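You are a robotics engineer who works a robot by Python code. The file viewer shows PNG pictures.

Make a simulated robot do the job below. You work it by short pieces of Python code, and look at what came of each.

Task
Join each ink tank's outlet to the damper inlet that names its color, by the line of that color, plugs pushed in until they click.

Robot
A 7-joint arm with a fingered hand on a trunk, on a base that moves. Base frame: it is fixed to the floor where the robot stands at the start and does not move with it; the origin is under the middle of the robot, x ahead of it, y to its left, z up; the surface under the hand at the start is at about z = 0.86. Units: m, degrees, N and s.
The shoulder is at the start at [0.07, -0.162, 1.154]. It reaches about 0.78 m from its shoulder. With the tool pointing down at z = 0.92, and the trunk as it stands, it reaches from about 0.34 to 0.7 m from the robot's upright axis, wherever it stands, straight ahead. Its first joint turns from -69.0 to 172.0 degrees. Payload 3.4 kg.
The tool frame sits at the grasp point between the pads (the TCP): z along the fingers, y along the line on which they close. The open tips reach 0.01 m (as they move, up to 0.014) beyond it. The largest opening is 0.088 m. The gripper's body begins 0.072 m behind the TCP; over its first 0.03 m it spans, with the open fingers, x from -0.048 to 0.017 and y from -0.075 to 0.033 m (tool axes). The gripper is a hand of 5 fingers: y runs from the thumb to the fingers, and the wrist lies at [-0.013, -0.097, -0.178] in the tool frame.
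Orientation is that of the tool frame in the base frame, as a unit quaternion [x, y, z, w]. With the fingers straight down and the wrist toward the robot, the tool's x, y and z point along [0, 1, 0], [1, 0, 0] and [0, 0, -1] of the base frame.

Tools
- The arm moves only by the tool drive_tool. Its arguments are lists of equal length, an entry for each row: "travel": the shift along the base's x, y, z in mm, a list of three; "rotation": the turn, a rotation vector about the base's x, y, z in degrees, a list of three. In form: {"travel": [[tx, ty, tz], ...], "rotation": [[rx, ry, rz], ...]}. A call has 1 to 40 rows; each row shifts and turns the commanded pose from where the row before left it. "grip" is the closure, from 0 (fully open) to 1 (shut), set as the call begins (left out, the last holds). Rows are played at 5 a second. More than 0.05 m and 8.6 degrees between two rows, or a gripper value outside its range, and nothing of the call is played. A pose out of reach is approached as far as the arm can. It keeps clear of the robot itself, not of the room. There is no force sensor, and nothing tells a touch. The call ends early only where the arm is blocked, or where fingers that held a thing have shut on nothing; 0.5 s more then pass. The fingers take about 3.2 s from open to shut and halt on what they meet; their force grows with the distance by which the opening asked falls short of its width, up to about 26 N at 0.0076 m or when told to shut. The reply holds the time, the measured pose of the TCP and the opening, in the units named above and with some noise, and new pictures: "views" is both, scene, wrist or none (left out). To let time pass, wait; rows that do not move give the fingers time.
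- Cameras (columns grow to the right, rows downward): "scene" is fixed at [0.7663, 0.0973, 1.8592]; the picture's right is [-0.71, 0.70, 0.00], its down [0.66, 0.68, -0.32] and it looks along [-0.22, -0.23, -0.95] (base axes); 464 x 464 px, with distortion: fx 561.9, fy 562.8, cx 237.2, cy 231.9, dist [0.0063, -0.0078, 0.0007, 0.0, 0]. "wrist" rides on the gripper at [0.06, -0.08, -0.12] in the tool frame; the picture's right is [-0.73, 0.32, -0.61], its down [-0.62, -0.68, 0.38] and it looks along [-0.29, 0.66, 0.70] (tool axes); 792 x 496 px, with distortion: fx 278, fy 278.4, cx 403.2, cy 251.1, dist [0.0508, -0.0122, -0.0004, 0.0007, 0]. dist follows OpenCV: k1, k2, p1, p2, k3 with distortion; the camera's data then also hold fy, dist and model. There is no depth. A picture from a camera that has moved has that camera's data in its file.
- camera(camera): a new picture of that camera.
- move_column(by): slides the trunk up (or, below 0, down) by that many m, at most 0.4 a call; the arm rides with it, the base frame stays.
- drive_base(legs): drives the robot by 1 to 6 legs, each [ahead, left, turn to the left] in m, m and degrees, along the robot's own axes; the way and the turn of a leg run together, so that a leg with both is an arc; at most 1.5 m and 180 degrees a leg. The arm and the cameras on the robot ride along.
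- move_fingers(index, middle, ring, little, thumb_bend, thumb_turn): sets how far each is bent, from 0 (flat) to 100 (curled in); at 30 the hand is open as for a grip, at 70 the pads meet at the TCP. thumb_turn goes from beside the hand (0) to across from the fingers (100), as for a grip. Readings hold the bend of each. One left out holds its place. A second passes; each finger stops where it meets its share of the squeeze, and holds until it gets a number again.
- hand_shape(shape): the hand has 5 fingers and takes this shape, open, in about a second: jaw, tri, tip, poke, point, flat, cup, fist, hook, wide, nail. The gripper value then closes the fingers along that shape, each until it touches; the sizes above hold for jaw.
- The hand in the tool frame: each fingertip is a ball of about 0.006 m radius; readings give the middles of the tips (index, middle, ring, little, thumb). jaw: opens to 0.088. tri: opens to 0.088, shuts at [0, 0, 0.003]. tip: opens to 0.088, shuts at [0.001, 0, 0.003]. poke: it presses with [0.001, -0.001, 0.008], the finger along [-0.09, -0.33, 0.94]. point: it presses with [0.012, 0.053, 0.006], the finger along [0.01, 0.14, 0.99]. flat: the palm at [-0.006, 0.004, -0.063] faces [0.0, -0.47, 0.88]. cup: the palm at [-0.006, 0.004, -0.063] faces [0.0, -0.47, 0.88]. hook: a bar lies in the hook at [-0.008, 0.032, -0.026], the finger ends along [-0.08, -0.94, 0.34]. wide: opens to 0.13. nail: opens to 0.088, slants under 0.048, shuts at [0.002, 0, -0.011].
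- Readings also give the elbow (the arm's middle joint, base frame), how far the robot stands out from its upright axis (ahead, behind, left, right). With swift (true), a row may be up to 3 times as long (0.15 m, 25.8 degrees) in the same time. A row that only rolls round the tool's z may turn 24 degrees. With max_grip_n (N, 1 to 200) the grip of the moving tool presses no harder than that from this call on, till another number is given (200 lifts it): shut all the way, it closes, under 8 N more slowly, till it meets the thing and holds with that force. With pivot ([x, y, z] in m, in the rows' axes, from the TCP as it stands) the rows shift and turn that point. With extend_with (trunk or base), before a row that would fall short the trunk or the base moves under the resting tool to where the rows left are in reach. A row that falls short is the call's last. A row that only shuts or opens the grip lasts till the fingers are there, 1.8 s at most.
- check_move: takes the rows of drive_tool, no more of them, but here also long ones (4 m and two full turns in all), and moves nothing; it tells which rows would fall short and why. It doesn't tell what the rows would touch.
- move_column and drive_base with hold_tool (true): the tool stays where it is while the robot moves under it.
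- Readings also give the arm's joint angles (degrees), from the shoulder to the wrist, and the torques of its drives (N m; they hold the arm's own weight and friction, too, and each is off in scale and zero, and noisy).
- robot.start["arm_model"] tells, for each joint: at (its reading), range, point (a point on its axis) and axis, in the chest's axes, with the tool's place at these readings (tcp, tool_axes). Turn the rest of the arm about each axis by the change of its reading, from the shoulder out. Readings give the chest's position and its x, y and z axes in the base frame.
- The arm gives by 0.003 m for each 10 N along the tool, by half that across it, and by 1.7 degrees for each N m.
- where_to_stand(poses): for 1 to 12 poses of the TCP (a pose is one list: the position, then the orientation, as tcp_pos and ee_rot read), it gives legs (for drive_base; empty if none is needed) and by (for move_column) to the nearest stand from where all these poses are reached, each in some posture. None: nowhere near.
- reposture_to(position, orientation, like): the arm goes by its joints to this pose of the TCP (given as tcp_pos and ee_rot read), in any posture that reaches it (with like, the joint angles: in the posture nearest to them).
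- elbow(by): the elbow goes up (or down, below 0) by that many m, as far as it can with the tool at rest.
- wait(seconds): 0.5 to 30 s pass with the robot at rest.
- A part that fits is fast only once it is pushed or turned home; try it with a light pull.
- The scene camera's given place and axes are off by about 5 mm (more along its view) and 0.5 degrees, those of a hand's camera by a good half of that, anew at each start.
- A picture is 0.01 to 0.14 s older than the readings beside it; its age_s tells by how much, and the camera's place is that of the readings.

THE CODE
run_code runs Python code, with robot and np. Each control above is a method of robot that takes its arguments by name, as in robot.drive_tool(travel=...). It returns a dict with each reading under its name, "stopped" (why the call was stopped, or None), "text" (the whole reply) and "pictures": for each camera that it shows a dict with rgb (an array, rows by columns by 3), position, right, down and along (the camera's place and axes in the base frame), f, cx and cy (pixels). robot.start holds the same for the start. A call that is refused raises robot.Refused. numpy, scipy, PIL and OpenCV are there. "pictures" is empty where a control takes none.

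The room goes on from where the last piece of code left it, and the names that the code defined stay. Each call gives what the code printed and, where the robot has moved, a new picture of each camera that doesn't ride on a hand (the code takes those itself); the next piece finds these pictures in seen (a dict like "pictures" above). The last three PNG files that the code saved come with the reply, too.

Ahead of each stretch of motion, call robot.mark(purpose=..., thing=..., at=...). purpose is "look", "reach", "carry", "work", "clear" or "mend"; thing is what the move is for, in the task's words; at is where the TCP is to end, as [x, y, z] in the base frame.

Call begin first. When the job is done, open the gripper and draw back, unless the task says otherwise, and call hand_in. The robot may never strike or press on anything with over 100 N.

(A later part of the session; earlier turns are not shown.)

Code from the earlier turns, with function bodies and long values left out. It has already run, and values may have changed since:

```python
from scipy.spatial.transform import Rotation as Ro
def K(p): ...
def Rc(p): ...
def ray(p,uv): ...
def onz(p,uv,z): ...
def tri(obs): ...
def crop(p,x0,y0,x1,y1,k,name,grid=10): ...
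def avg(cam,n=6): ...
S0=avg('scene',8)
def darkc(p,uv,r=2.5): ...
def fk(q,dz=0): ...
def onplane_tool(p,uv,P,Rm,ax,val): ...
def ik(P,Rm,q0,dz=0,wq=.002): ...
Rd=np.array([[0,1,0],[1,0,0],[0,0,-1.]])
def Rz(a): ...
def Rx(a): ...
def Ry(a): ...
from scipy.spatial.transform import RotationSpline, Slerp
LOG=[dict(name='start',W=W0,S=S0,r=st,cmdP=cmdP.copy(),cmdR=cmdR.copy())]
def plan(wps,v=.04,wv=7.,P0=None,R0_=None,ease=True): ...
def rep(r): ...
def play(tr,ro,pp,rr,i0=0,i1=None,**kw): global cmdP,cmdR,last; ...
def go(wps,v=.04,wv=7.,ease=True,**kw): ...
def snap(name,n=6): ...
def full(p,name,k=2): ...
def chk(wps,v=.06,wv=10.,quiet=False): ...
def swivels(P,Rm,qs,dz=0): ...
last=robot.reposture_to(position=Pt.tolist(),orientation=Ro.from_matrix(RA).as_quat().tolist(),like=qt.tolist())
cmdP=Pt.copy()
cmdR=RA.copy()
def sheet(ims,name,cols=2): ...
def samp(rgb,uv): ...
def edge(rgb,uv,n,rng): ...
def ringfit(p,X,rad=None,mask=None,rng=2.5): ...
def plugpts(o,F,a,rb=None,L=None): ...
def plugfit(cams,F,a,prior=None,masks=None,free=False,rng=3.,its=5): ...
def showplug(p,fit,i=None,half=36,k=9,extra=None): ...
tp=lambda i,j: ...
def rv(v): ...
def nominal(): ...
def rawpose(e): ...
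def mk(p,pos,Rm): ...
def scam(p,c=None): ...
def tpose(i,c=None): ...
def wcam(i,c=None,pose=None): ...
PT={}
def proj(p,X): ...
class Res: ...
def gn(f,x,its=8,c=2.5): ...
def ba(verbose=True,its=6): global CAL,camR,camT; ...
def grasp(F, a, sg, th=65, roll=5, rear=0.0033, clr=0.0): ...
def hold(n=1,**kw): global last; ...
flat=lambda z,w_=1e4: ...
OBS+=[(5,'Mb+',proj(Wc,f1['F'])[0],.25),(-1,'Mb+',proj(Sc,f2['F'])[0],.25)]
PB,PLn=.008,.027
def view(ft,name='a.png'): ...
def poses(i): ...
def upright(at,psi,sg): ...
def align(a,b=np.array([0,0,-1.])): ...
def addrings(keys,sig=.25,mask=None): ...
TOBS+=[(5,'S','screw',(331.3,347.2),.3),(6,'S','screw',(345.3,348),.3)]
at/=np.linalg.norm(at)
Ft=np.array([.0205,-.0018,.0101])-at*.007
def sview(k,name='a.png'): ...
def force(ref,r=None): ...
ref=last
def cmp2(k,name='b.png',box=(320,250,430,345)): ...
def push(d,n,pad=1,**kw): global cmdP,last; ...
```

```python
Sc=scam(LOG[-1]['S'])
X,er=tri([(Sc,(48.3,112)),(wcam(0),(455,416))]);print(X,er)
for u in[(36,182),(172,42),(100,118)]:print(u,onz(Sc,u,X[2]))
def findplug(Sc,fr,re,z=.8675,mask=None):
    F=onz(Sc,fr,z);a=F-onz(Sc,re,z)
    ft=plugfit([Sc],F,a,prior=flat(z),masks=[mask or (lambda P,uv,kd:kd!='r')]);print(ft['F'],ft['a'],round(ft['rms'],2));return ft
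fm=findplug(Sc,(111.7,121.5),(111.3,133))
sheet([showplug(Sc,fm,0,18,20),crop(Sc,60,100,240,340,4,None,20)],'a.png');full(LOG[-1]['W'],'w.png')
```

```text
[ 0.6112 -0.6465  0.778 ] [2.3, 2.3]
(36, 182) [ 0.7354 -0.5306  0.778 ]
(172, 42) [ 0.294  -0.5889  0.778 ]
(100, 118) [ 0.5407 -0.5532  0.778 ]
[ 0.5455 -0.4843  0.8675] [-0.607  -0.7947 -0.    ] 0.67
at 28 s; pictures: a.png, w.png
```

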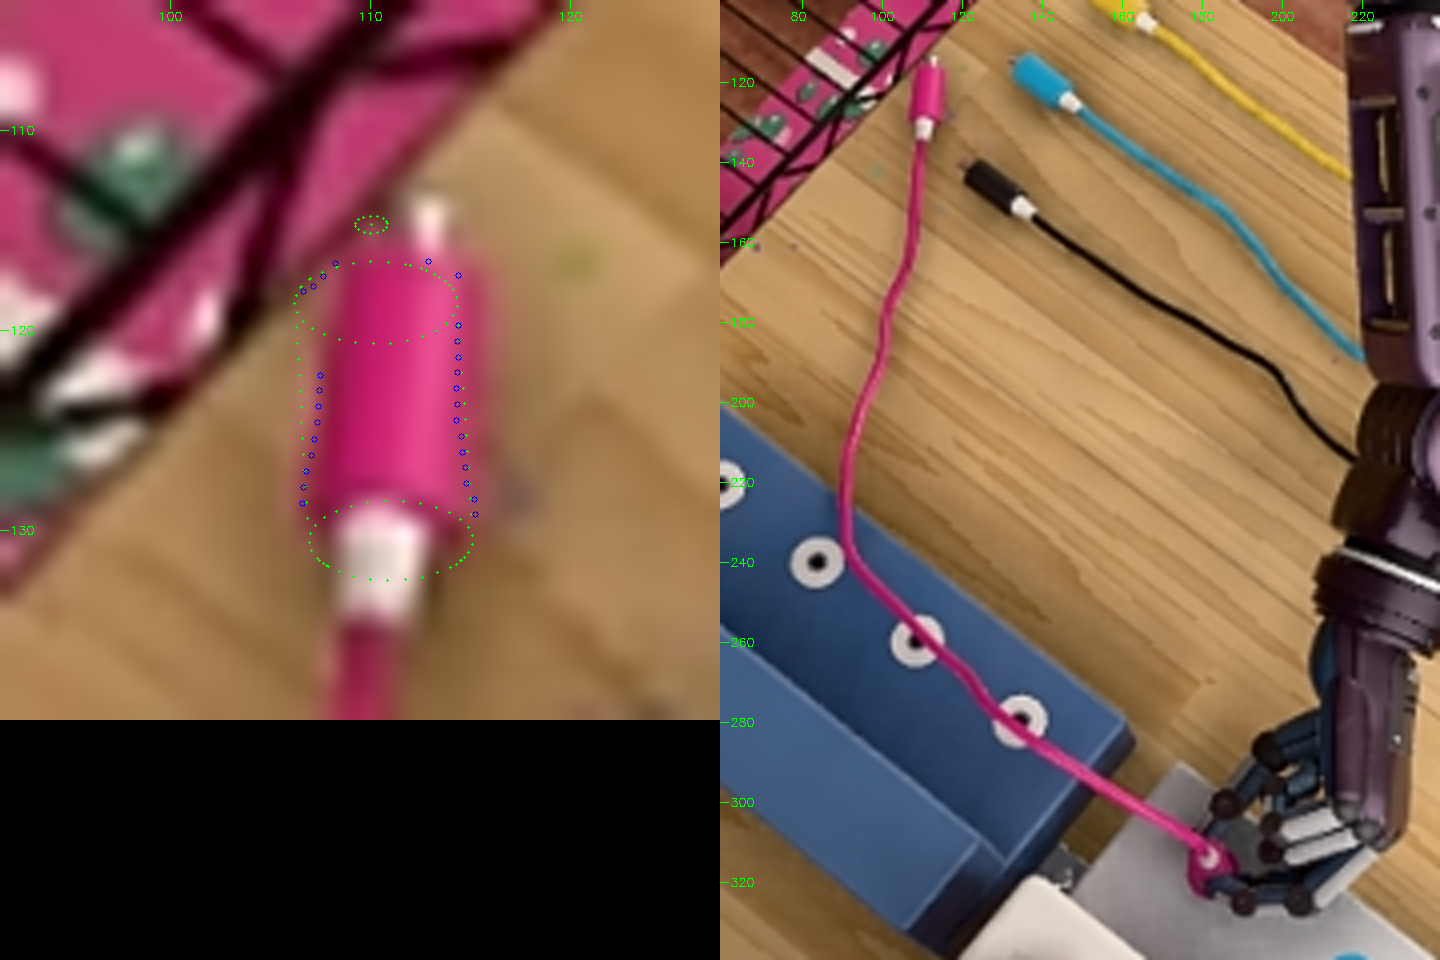

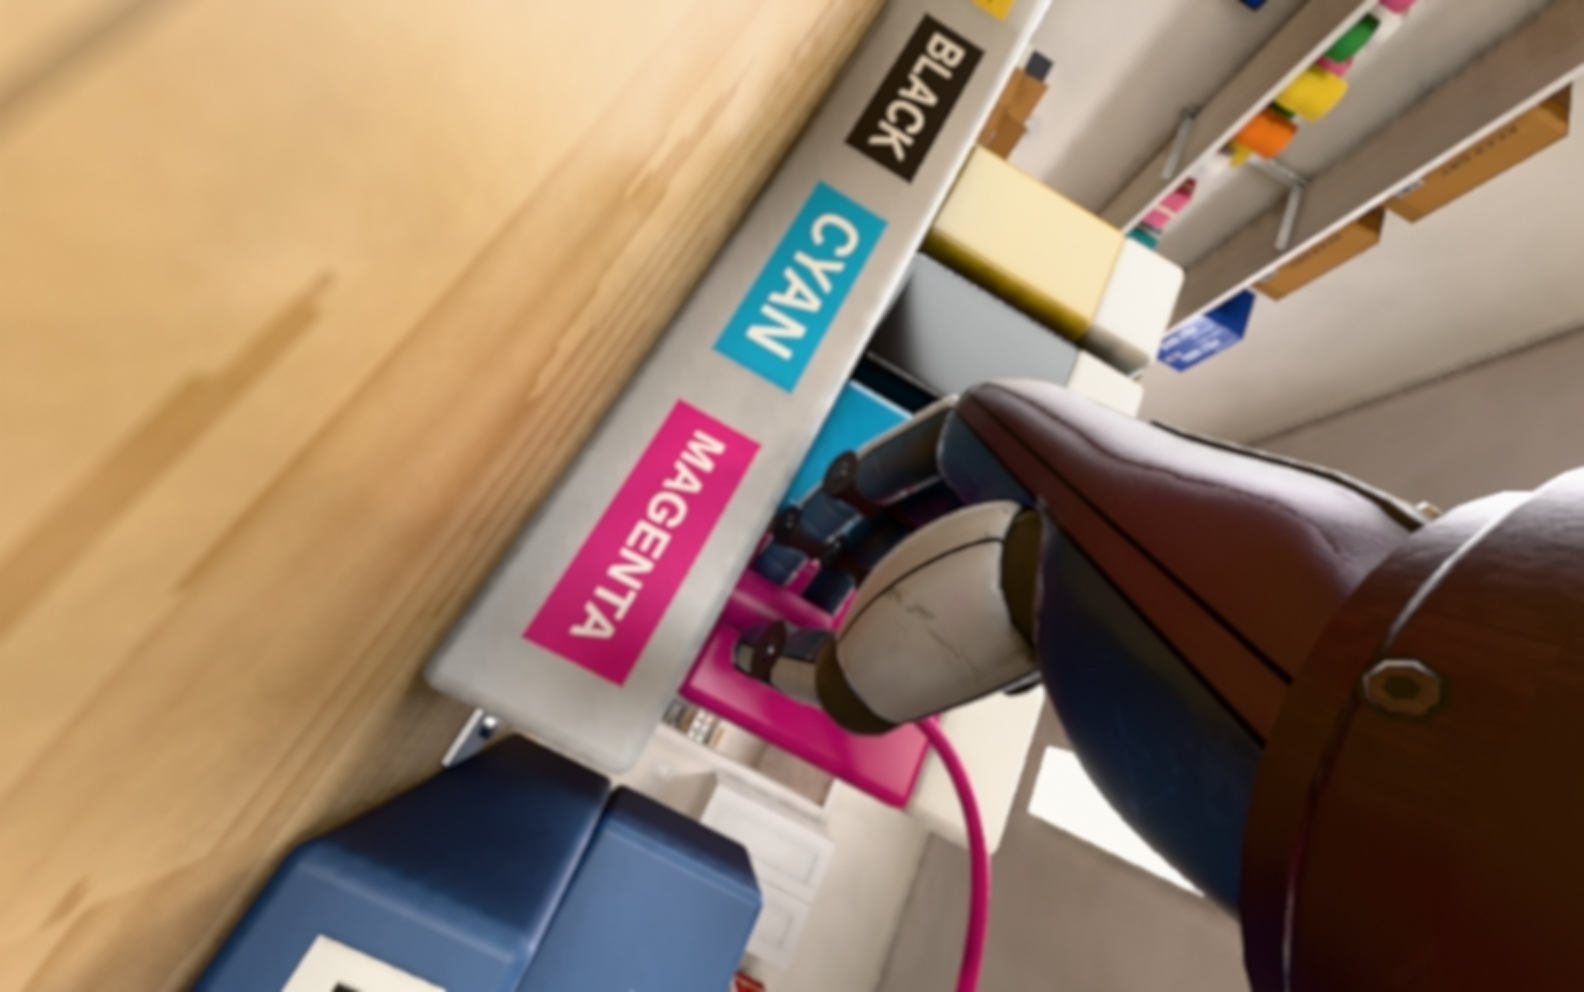

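```python
fm=findplug(Sc,(112.3,118),(110.8,130));ZT=.861
PB_,RB=grasp(fm['F'],fm['a'],-1,th=73,roll=3,rear=.004,clr=0);print(PB_)
back=cmdR[:,2].copy();back[2]=0;back/=-np.linalg.norm(back)
P1=cmdP+back*.045+[0,0,.025]
Rm_=Slerp([0,1],Ro.from_matrix([cmdR,RB]))([.35,.8]).as_matrix()
wps=[([.58,-.17,1.0],Rm_[0]),([.54,-.38,.97],Rm_[1]),(PB_+[0,.004,.04],RB)]
chk([(P1,cmdR)]+wps+[(PB_,RB)])
swivels(PB_,RB,np.array([80,60,-100,90,40,-40,60.]))
robot.mark(purpose='clear',thing='magenta line, tank-end plug',at=P1.tolist())
def release(wps,v=.02,wv=7,dz=-.002,grip=.64):
    global cmdP
    P0=cmdP+[0,0,dz];tr,ro,pp,rr=plan(wps,v,wv,P0=P0)
    tr=[[0,0,dz*500]]*2+[[0,0,0]]+tr;ro=[[0,0,0]]*3+ro
    return play(tr,ro,np.r_[pp[:3],pp],Ro.concatenate([rr[:3],rr]),grip=grip)
release([(cmdP+back*.02+[0,0,.006],cmdR),(P1,cmdR)])
e=snap('M+ left');Wc,Sc=wcam(-1),scam(e['S'])
ft=dict(F=PT['tM'],a=np.array([0,0,-1.]))
sheet([showplug(Wc,ft,None,40,9),crop(Sc,85,95,145,155,12,None)],'a.png')
```

```text
[ 0.5438 -0.4872  0.8675] [-0.5976 -0.8018  0.    ] 0.74
[ 0.5533 -0.4745  0.8717]
14 every row is in reach
    [ 40.  46. -23.  74.  14. -80.  34.] [ 0.2327 -0.3754  1.0006] OK
    [ 60.  59. -66.  74.  34. -72.  54.] [ 0.2337 -0.4112  1.0729] OK
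    [ 80.  60. -98.  74.  44. -65.  64.] [ 0.2443 -0.4146  1.1191] OK
    [ 100.   55. -133.   74.   55.  -54.   74.] [ 0.2643 -0.4018  1.1686] OK
t 29.7 stopped None tcp [ 0.67   -0.0637  0.9487] err mm [ 0.9  2.  -0. ] rot err [-0.11  0.08 -0.1 ] gap 0.0309
  q [90.6, 30.7, -120.0, 91.7, -17.0, -38.6, 41.4] tau [14.24, -0.69, 3.81, -1.36, -0.43, -0.29, 0.02] chest [0.0012, -0.0018, 1.1548]
at 30 s; pictures: scene, a.png
```

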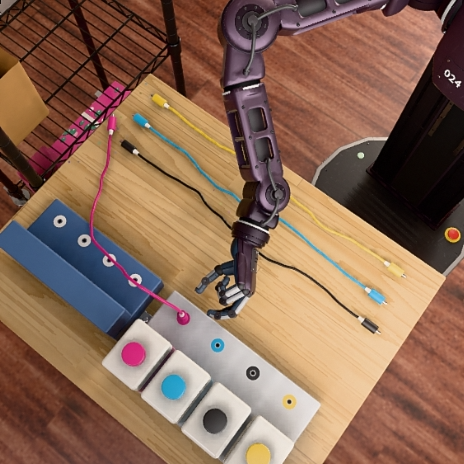

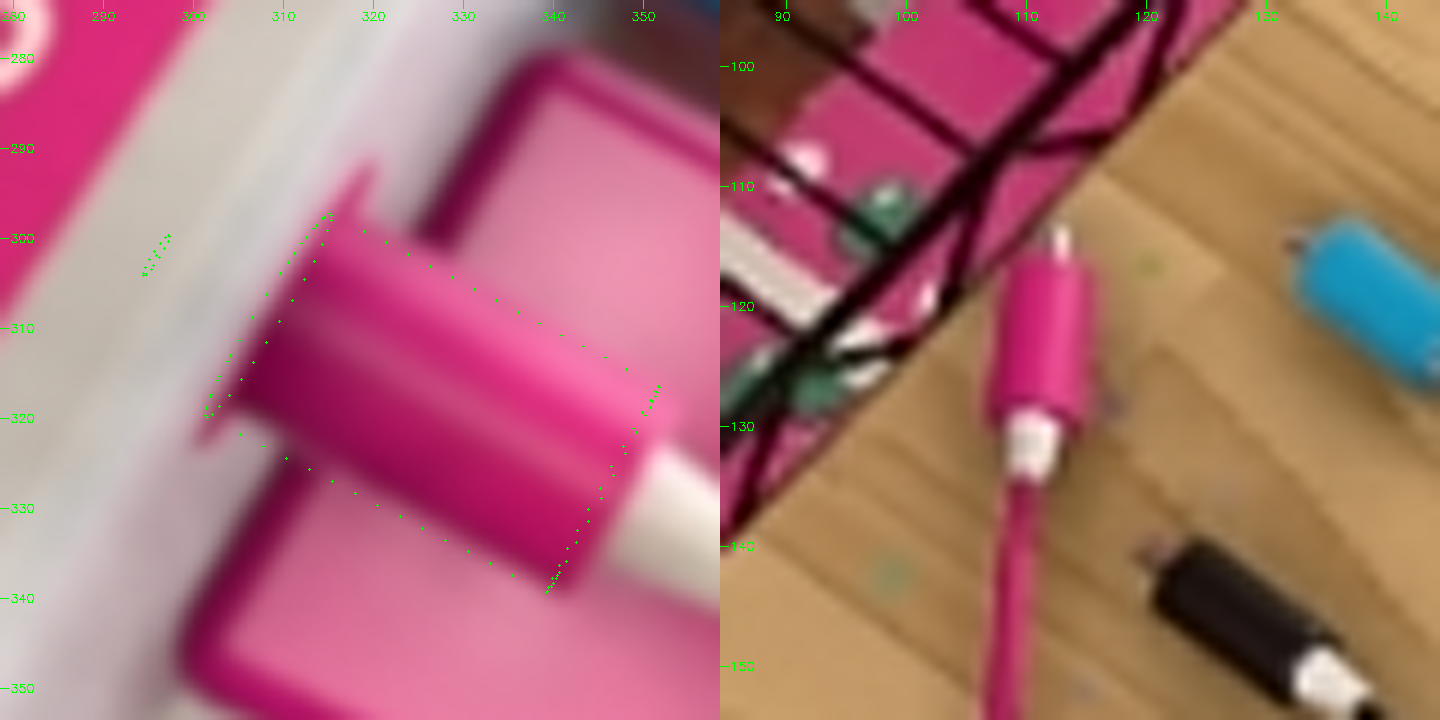

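```python
F=onz(Sc,(112.3,118),.8675);a=F-onz(Sc,(110.8,130),.8675);a/=np.linalg.norm(a);print(F,a)
Pg,Rg=grasp(F,a,-1,th=73,roll=3,rear=.004,clr=0)
Rm_=Slerp([0,1],Ro.from_matrix([cmdR,Rg]))([.35,.8]).as_matrix()
wps=[([.58,-.16,1.0],Rm_[0]),([.535,-.38,.975],Rm_[1]),(Pg+[0,.003,.03],Rg)]
chk(wps+[(Pg,Rg)])
robot.mark(purpose='reach',thing='magenta line, damper-end plug',at=Pg.tolist())
go(wps,v=.04,wv=8.3)
e=snap('M- hover');print(view(dict(F=F,a=a)));full(e['W'],'w.png')
```

```text
[ 0.5417 -0.4826  0.8675] [-0.7299 -0.6836  0.    ]
14 every row is in reach
t 33.8 stopped None tcp [ 0.5526 -0.469   0.9008] err mm [-0.6 -0.2 -0.9] rot err [0.04 0.03 0.02] gap 0.0308
  q [100.5, 54.3, -126.1, 74.9, 56.9, -67.4, 76.8] tau [11.6, -2.81, 3.22, -2.0, -0.71, 0.06, 0.02] chest [0.0016, -0.003, 1.1541]
[[ 0.5711 -0.4815  0.8959]
 [ 0.5599 -0.4913  0.9014]
 [ 0.535  -0.4536  0.8967]]
at 34 s; pictures: scene, a.png, w.png
```

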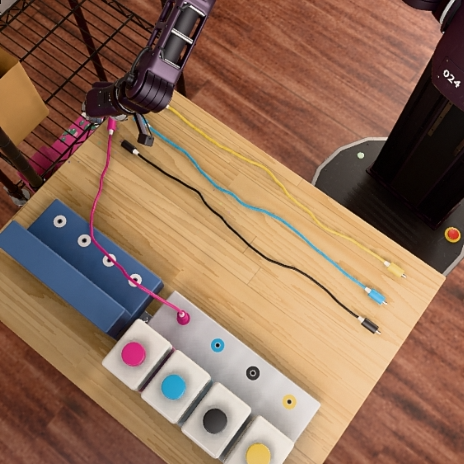

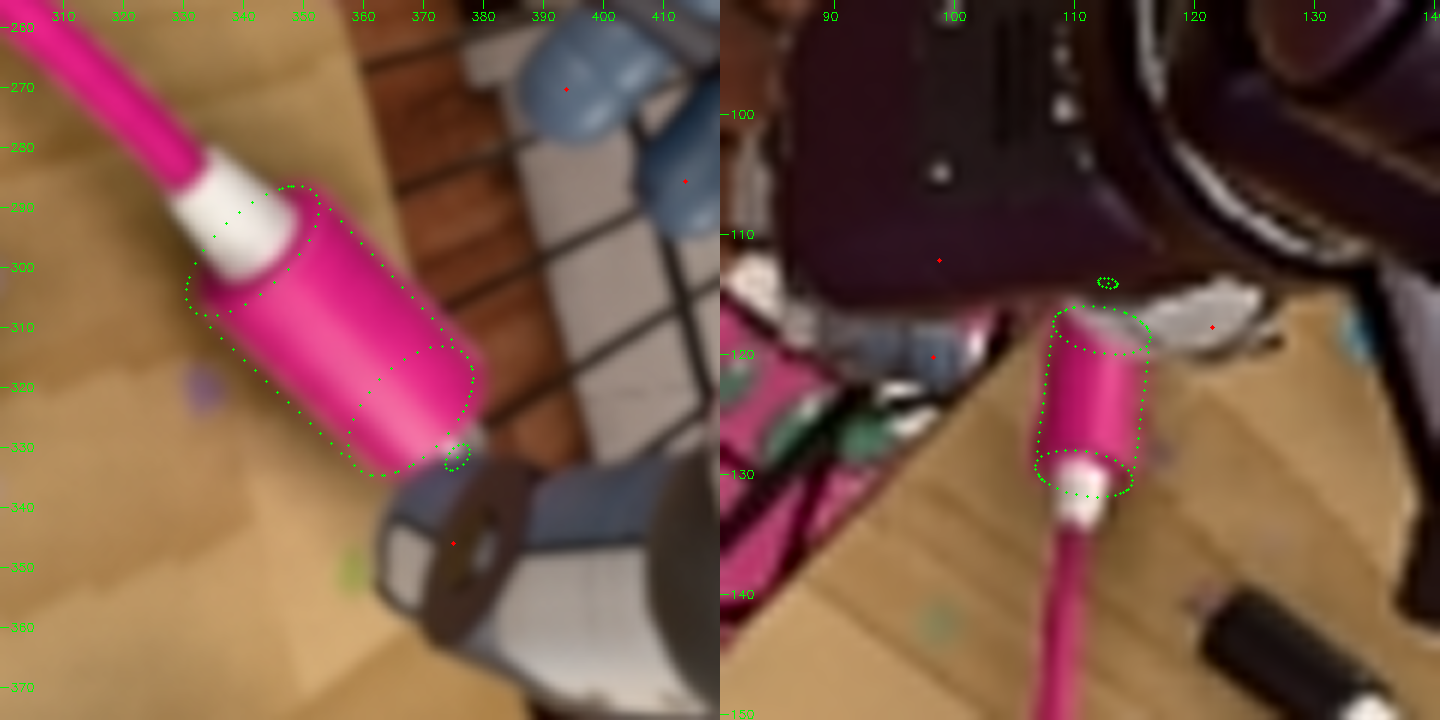

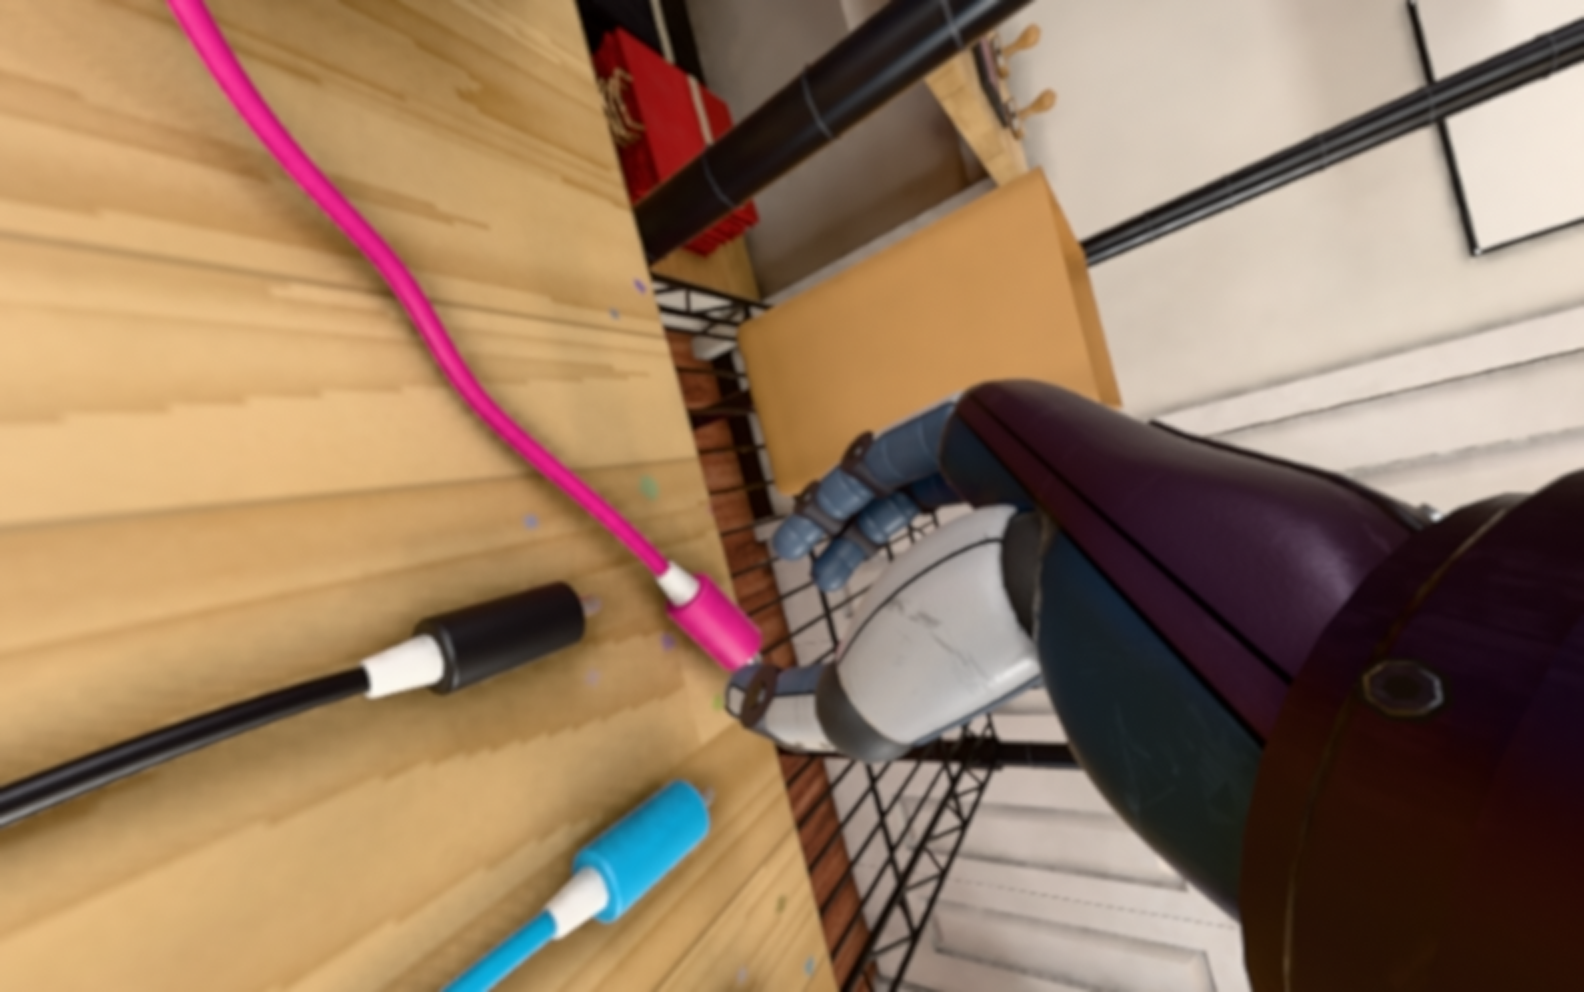

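```python
i=len(LOG)-1;Wc,Sc=wcam(i),scam(LOG[i]['S']);ims=[]
for nm,F0,a0 in[('K-',PT['K-'],[.128,-.99,0]),('C-',PT['C-'],[.124,-.99,0]),('Mb-',F+[0,-.001,0],a)]:
    ft=plugfit([Wc],F0,a0,prior=flat(.8675),masks=[(lambda P,uv,kd:~((uv[:,1]>330)&(uv[:,0]>365))) if nm=='Mb-' else None],rng=4,its=7);print(nm,ft['F'],ft['a'],ft['rms'])
    OBS.append((i,nm,proj(Wc,ft['F'])[0],.4));ims.append(showplug(Wc,ft,0,60,6))
fm=ft
Sp=scam(LOG[i-1]['S']);f2=plugfit([Sp],F,a,prior=flat(.8675),masks=[lambda P,uv,kd:kd!='r'],rng=1.0);print(f2['F'],f2['a']);ims.append(showplug(Sp,f2,0,18,20))
OBS.append((-1,'Mb-',proj(Sp,f2['F'])[0],.3));TOBS.append((i,'S','screw',(98.8,104.8),.25))
sheet(ims,'a.png');ba(True,4)
```

```text
K- [ 0.5624 -0.4257  0.8675] [ 0.1349 -0.9909  0.0003] 1.019672867674334
C- [ 0.5058 -0.4526  0.8676] [ 0.1304 -0.9915 -0.0005] 0.8790625097072842
Mb- [ 0.5415 -0.4845  0.8675] [-0.7142 -0.6999  0.0003] 0.6973505972133546
[ 0.5419 -0.4833  0.8675] [-0.7232 -0.6907 -0.    ]
chi2 54 96 scene [ 3.9   1.68 13.89  0.38  0.18 -0.15] mount [-0.29  3.11  2.02  0.08 -0.1   0.12] +- [0.33 0.36 0.37 0.1  0.08 0.07]
C+ [0.4348 0.1437 0.8672] [0.4  0.41 0.59]
C- [ 0.5056 -0.4531  0.8672] [0.48 0.53 0.56]
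K+ [0.4837 0.17   0.8673] [0.39 0.41 0.55]
K- [ 0.5624 -0.4258  0.8673] [0.41 0.47 0.54]
M+ [0.5968 0.1911 0.8674] [0.39 0.34 0.53]
M- [ 0.6016 -0.4099  0.8674] [0.56 0.71 0.54]
Mb+ [0.5715 0.1906 0.8675] [0.4  0.37 0.57]
Mb- [ 0.5417 -0.4842  0.8676] [0.46 0.73 0.6 ]
Y+ [0.3725 0.1358 0.8676] [0.65 0.56 0.63]
Y- [ 0.4481 -0.4608  0.8676] [0.56 0.66 0.65]
dC [ 0.7568 -0.3671  0.9049] [0.47 0.46 0.53]
dK [ 0.7319 -0.1885  0.9049] [0.39 0.32 0.53]
dM [ 0.7485 -0.3076  0.9049] [0.42 0.39 0.53]
dY [ 0.7402 -0.2481  0.9049] [0.39 0.34 0.53]
tC [ 0.7062 -0.005   0.905 ] [0.32 0.25 0.37]
tK [0.6959 0.0694 0.905 ] [0.33 0.27 0.37]
tM [ 0.7166 -0.0795  0.905 ] [0.35 0.25 0.37]
tY [0.6856 0.1438 0.905 ] [0.36 0.32 0.38]
screw [ 0.0013  0.0007 -0.0967] [0.48 0.4  1.03]
0 [ 0.15 -0.35  0.14  0.07 -0.13 -0.02]
1 [-0.38  0.6  -0.47 -0.13  0.15  0.02]
2 [ 0.33 -0.35 -0.1  -0.    0.03  0.  ]
3 [ 0.35  0.1   0.38  0.01 -0.   -0.01]
5 [-0.39  0.09  0.01  0.01 -0.02 -0.01]
6 [-0.09 -0.11  0.01  0.01 -0.01 -0.  ]
10 [ 0.03  0.05 -0.02  0.   -0.   -0.01]
19 [-0.03  0.   -0.02  0.03  0.01  0.01]
at 34 s; pictures: a.png
```

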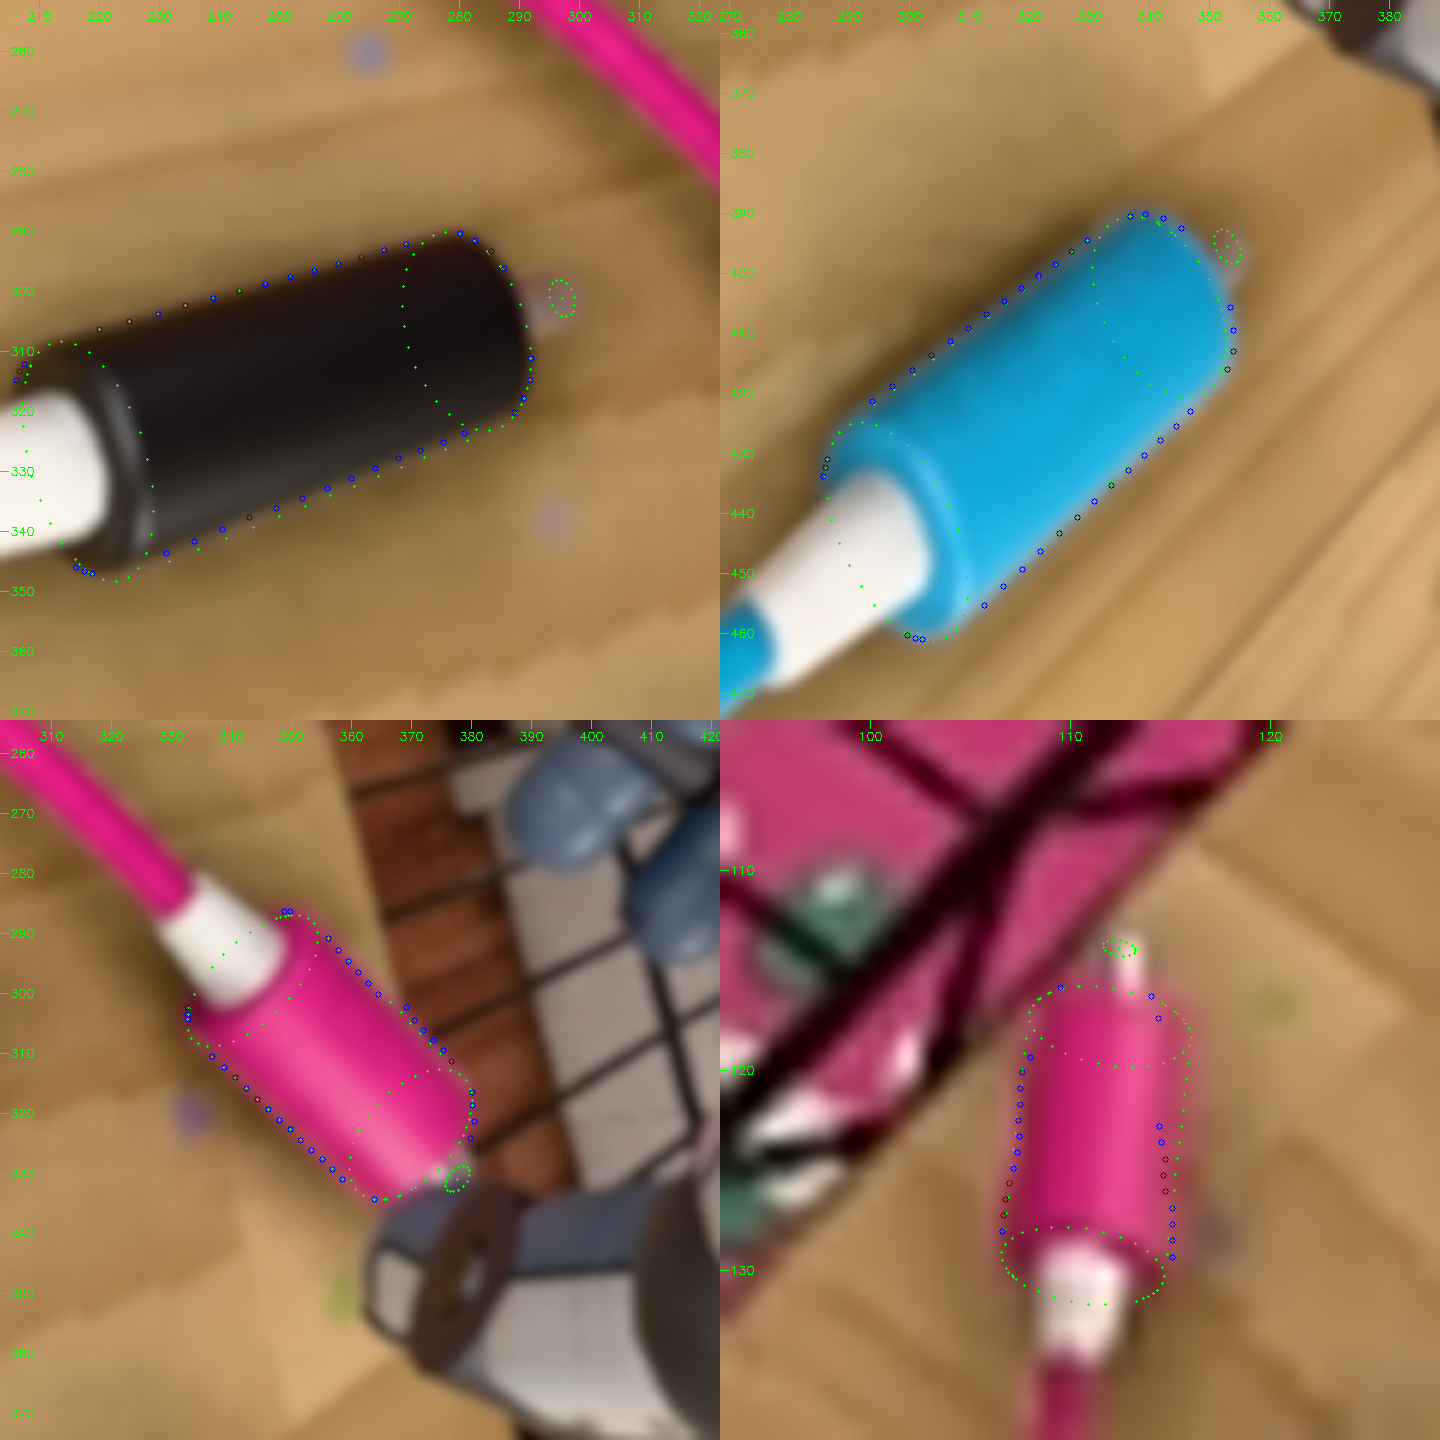

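```python
i=11;Sc=scam(LOG[i]['S']);P,Rm=tpose(i)
crop(Sc,165,230,255,335,12,'a.png',5)
for n,uv,x in[('ring pip',(197.5,312),-.028),('little pip',(198,305),-.041),('mid pip',(204.8,325.5),-.014),('mid dip',(190,325.7),-.014),('little mcp',(221.5,306),-.046)]:print(n,onplane_tool(Sc,uv,P,Rm,0,x))
u_=PT['dK']-PT['dC'];V=u_/np.linalg.norm(u_);U=np.cross(V,[0,0,1.]);print(U,V)
Sc=scam(S0)
for n,uv,z in[('dam front',(100,234),.905),('dam wall',(80,275),.905),('dam wall top',(70,266.5),.965),('tray front',(250,349),.905)]:
    X=onz(Sc,uv,z);print(n,(X-PT['dM'])@U,(X-PT['tC'])@U)
```

```text
ring pip [-0.028   0.0135 -0.0311]
little pip [-0.041   0.0068 -0.0408]
mid pip [-0.014   0.0361 -0.0273]
mid dip [-0.014   0.0234 -0.0052]
little mcp [-0.046   0.0293 -0.0746]
[ 0.9904  0.1382 -0.    ] [-0.1382  0.9904  0.    ]
dam front -0.026234214103038594 -0.026192573773125692
dam wall 0.05200856315111769 0.05205020348103059
dam wall top 0.053006587159023566 0.053048227488936464
tray front -0.028586574461628846 -0.028544934131715945
at 34 s; pictures: a.png
```

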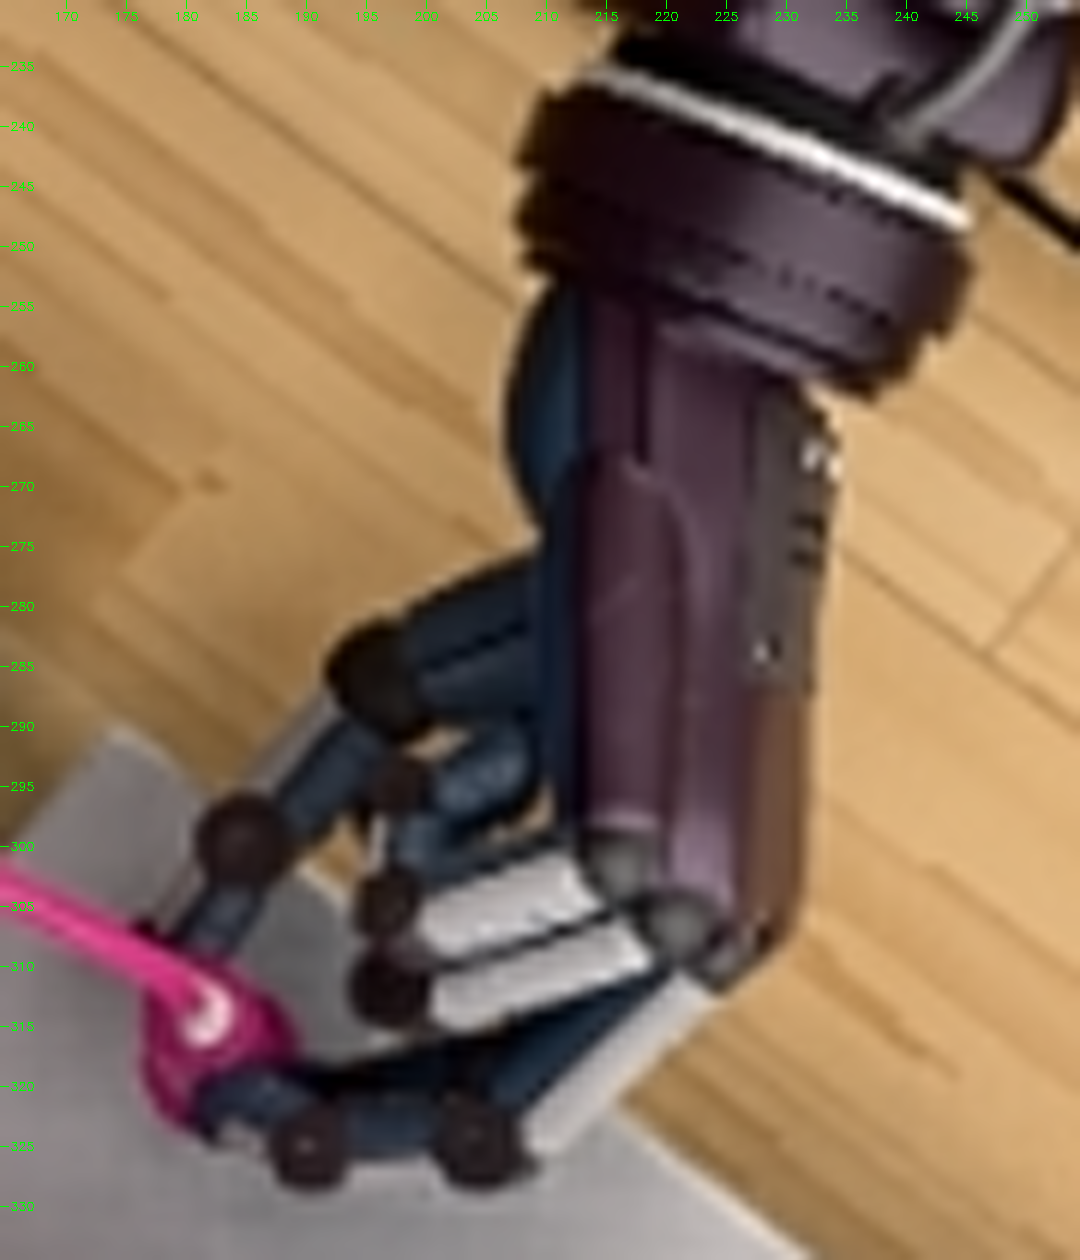

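```python
TI,TM,TT=np.array([.0076,.0105,.0033]),np.array([-.007,.011,.0028]),np.array([0,-.0135,.0021]);ZT=.8607
def grasp(F,a,sg,th=73,roll=3,rear=.005,clr=0.):
    a=np.array([a[0],a[1],0.]);a/=np.linalg.norm(a);yaw=np.degrees(np.arctan2(-sg*a[0],sg*a[1]))
    Rm=Rz(yaw)@Ry(-roll)@Rx(sg*(90-th))@Rd;T=np.array([TI,TM,TT])@Rm.T
    P=np.array(F,float)-a*(PLn-rear+(T@a).min())+Rm[:,1]*.0005;P[2]=ZT+clr-(T[:,2]-[.0057,.0058,.0067]).min()
    return P,Rm
F=PT['Mb-'];a=fm['a']
Pg,Rg=grasp(F,a,-1);print(Pg,Pg+np.array([TI,TM,TT])@Rg.T)
atB=np.array([-.956,0,.292])
for ps_ in(-72,-80):
    Ri=upright(atB,ps_,-1);Ph=PT['dM']+[0,0,.055];Rmid=Slerp([0,1],Ro.from_matrix([Rg,Ri]))([.15,.7]).as_matrix()
    chk([(Pg,Rg),(Pg+[.01,.02,.06],Rmid[0]),([.68,-.35,.975],Rmid[1]),(Ph,Ri),(Ph-[0,0,.055],Ri)])
go([(Pg+[0,0,.012],Rg),(Pg,Rg)],v=.012)
e=snap('M- at');print(last['fingertips'],last['bend']);print(view(dict(F=F,a=a)))
```

```text
[ 0.5532 -0.4736  0.8712] [[ 0.5653 -0.4769  0.8664]
 [ 0.5556 -0.4867  0.8712]
 [ 0.5434 -0.4645  0.8685]]
11 every row is in reach
11 every row is in reach
t 35.1 stopped None tcp [ 0.5529 -0.4727  0.8714] err mm [-0.3  0.9  0.2] rot err [-0.01  0.23 -0.16] gap 0.0308
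  q [94.2, 53.9, -122.4, 71.6, 54.3, -64.5, 76.5] tau [11.8, -1.29, 3.04, -1.93, -0.54, 0.09, 0.07] chest [0.0019, -0.0022, 1.152]
[[0.0079, 0.0218, 0.0043], [-0.0079, 0.0216, 0.0034], [-0.0212, -0.0061, -0.0462], [-0.0303, -0.006, -0.0524], [0.0001, -0.0231, 0.0034]] [55.0, 56.0, 95.0, 96.0, 56.0, 100.0]
[[ 0.5733 -0.4847  0.8662]
 [ 0.5623 -0.4947  0.8718]
 [ 0.5367 -0.4575  0.8672]]
at 35 s; pictures: scene, a.png
```

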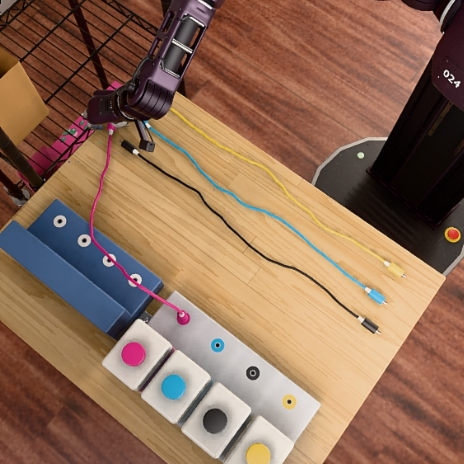

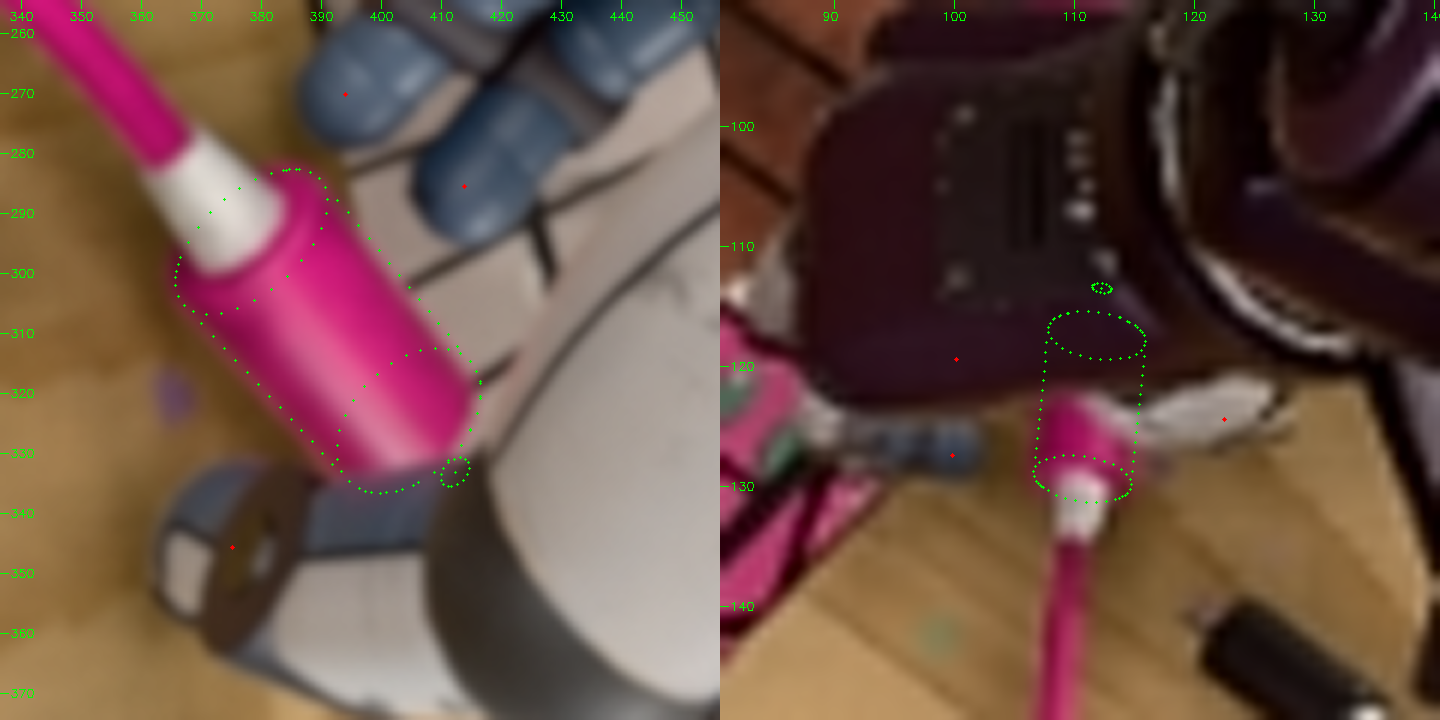

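```python
ref=last
push([0,-.0003,-.0007],1,pad=6,grip=1.,max_grip_n=15)
e=snap('M- shut');print(view(dict(F=F,a=a)))
```

```text
t 37.7 stopped None tcp [ 0.5538 -0.4727  0.8752] err mm [0.6 1.2 4.7] rot err [-0.09 -0.01  0.35] gap 0.0073
  q [94.4, 54.2, -122.4, 72.1, 53.8, -64.2, 76.6] tau [10.01, -1.38, 2.66, -1.05, 0.13, 0.11, 0.01] chest [0.0015, -0.0021, 1.152]
force on hand [ 1.9 -2.1  2.3]
   [[0.008, 0.0098, 0.0044], [-0.0067, 0.0099, 0.0024], [0.0, -0.0121, 0.0037]]
[[ 0.5653 -0.4755  0.8676]
 [ 0.5556 -0.4848  0.8738]
 [ 0.5446 -0.4651  0.8694]]
at 38 s; pictures: scene, a.png
```

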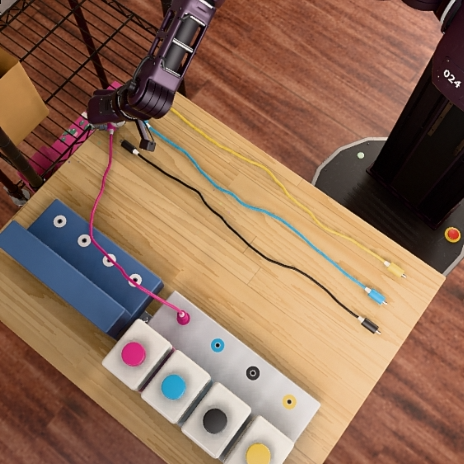

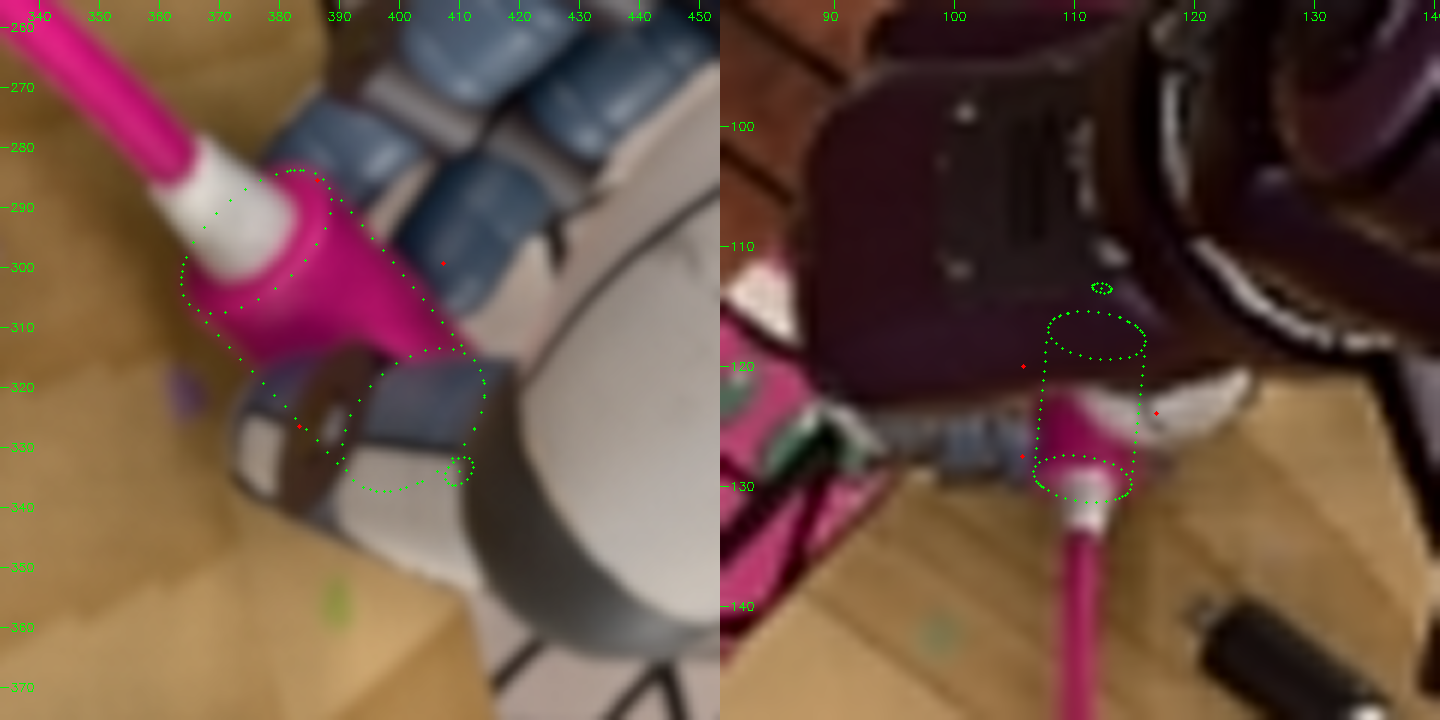

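```python
for i in(-3,-2,-1):poses(i)
e=snap('M- shut b');poses(-1)
sheet([crop(LOG[i]['W'],340,255,440,365,7,None) for i in(-3,-1)],'b.png');print(last['text'])
for i in (-3,-1):
    Wc=wcam(i);print(darkc(Wc,(365.5,320.5) if i==-3 else (364,321.5),5))
```

```text
M- hover read-cmd [-0.6 -0.2 -0.9] cam-cmd [-2.7 -1.9  0.1] fk-cmd [-1.7  1.8  1.4] rot [0.04 0.03 0.02] [-0.09  0.13  0.08] [-0.18  0.14  0.11]
M- at read-cmd [-0.3  0.9  0.2] cam-cmd [ 0.6 -0.1  0.6] fk-cmd [0.6 2.8 0.9] rot [-0.01  0.23 -0.16] [-0.05  0.28 -0.1 ] [-0.2   0.3  -0.14]
M- shut read-cmd [0.6 1.2 4.7] cam-cmd [0.3 1.1 1.5] fk-cmd [1.1 3.3 3.2] rot [-0.09 -0.01  0.35] [-0.13 -0.11  0.22] [-0.25 -0.11  0.35]
M- shut b read-cmd [0.6 1.2 4.7] cam-cmd [0.3 1.1 1.5] fk-cmd [1.1 3.3 3.2] rot [-0.09 -0.01  0.35] [-0.13 -0.11  0.22] [-0.25 -0.11  0.35]
time_s: 37.7
tcp_pos: [0.5538, -0.4727, 0.8752]
ee_rot: [0.916, 0.373, -0.127, 0.081]
finger_gap: 0.0073
shape: tri
bend: [65.0, 66.0, 100.0, 100.0, 66.0, 100.0]
fingertips: [[0.008, 0.0098, 0.0044], [-0.0067, 0.0099, 0.0024], [-0.0199, -0.0055, -0.0541], [-0.0298, -0.0061, -0.0589], [0.0, -0.0121, 0.0037]]
joint angles: [94.4, 54.2, -122.4, 72.1, 53.8, -64.2, 76.6]
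joint torques: [10.01, -1.38, 2.66, -1.05, 0.13, 0.11, 0.01]
elbow: [0.2745, -0.3976, 1.1499]
joints allow a turn about the tool's z of: [50.0, -80.0]
trunk travel left (down, up): [-0.64, 0.3]
robot x, y, heading: [-0.0018, 0.0009, 0.1]
stands out: [0.601, 0.261, 0.261, 0.508]
chest position: [0.0015, -0.0021, 1.152]
chest axes: [[1.0, 0.0, -0.0005], [0.0, 1.0, 0.002], [0.0005, -0.002, 1.0]]
[369.2983 314.9537]
[368.6398 320.1186]
at 38 s; pictures: b.png
```

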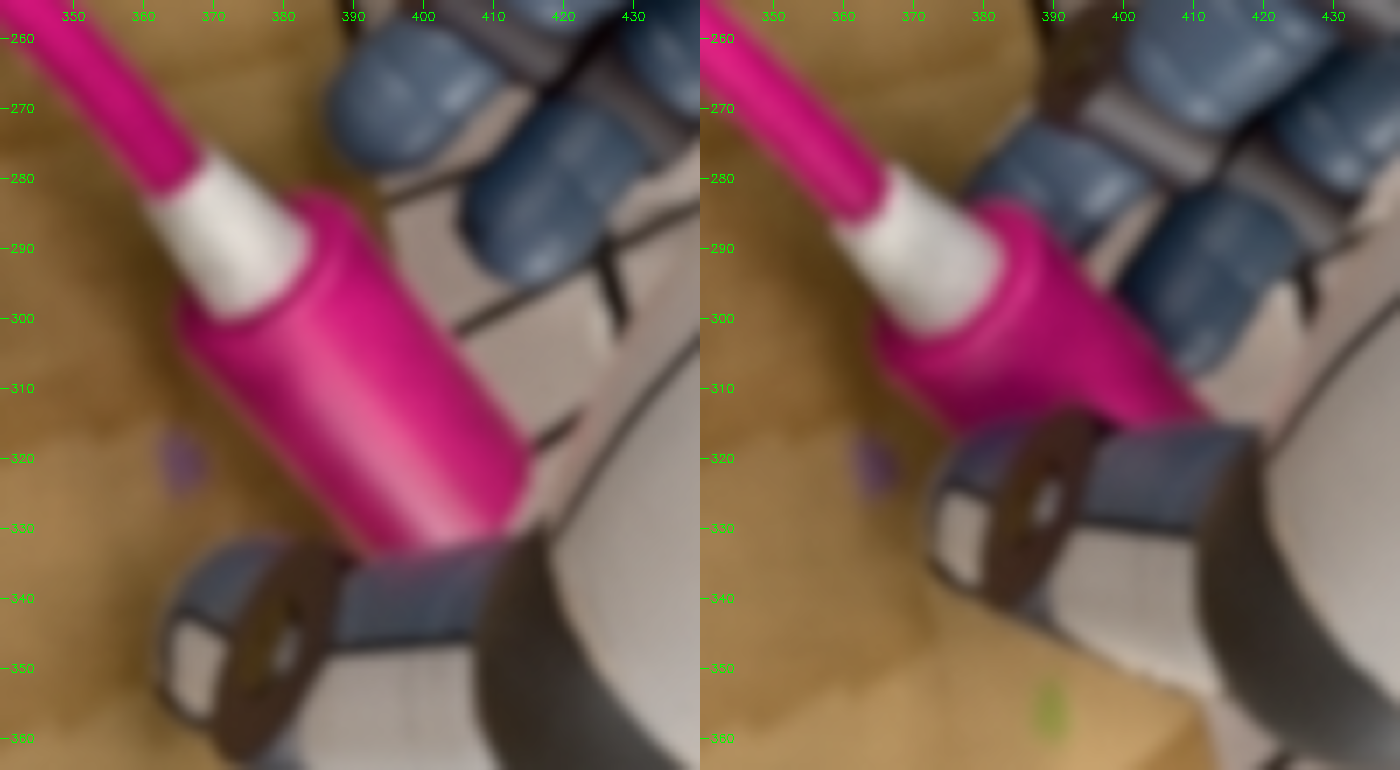

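```python
def tcam(i):
    return wcam(i,None,(np.zeros(3),np.eye(3)))
def inhand(i,F0,a0,y,ay=0.,mask=None,wy=3e3,wa=40):
    Wt=tcam(i)
    ft=plugfit([Wt],F0,a0,prior=lambda F,a:np.array([((F-a*F[0]/a[0])[1]-y)*wy,(a[1]-ay)*wa]),masks=[mask],its=6)
    F_,a_=ft['F'],ft['a'];print(LOG[i]['name'],'F',F_,'a',a_,'axis at x=0',F_-a_*F_[0]/a_[0],'theta',np.degrees(np.arctan2(abs(a_[0]),a_[2])).round(1),round(ft['rms'],2));return ft
ims=[]
f0=np.array([-.0148,-.001,.008])
ft=inhand(20,f0,atB,-.0005,mask=lambda P,uv,kd:uv[:,1]<331);ims.append(showplug(tcam(20),ft,0,45,8))
ft=inhand(21,f0,atB,-.0015,mask=lambda P,uv,kd:uv[:,1]<313);ims.append(showplug(tcam(21),ft,0,45,8,np.array([ft['F']-ft['a']*t for t in(.027,.032,.037,.045)])))
ft=inhand(4,Ft,at,-.001,mask=lambda P,uv,kd:(uv[:,0]<376)|((uv[:,0]>414)&(uv[:,1]<311))|(abs(uv[:,0]-397)<3)&(uv[:,1]<305));ims.append(showplug(tcam(4),ft,0,45,8))
ft=inhand(9,Ft,at,-.0017,mask=lambda P,uv,kd:(uv[:,0]<376)|((uv[:,0]>414)&(uv[:,1]<311))|(abs(uv[:,0]-396)<2)&(uv[:,1]<305));ims.append(showplug(tcam(9),ft,0,45,8))
sheet(ims,'a.png')
```

```text
M- at F [-0.0138 -0.0012  0.0094] a [-0.9538 -0.0374  0.2983] axis at x=0 [ 0.     -0.0007  0.0051] theta 72.6 0.72
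M- shut F [-0.0134 -0.0015  0.0076] a [-0.9718  0.0029  0.2359] axis at x=0 [ 0.     -0.0015  0.0044] theta 76.4 0.68
M+ shut F [ 0.0137 -0.0009  0.0092] a [ 0.9571 -0.0044  0.2899] axis at x=0 [ 0.     -0.0009  0.0051] theta 73.2 0.77
M+ lift2 F [ 0.013  -0.0016  0.0086] a [ 0.9074 -0.0034  0.4204] axis at x=0 [ 0.     -0.0015  0.0025] theta 65.1 0.59
at 38 s; pictures: a.png
```

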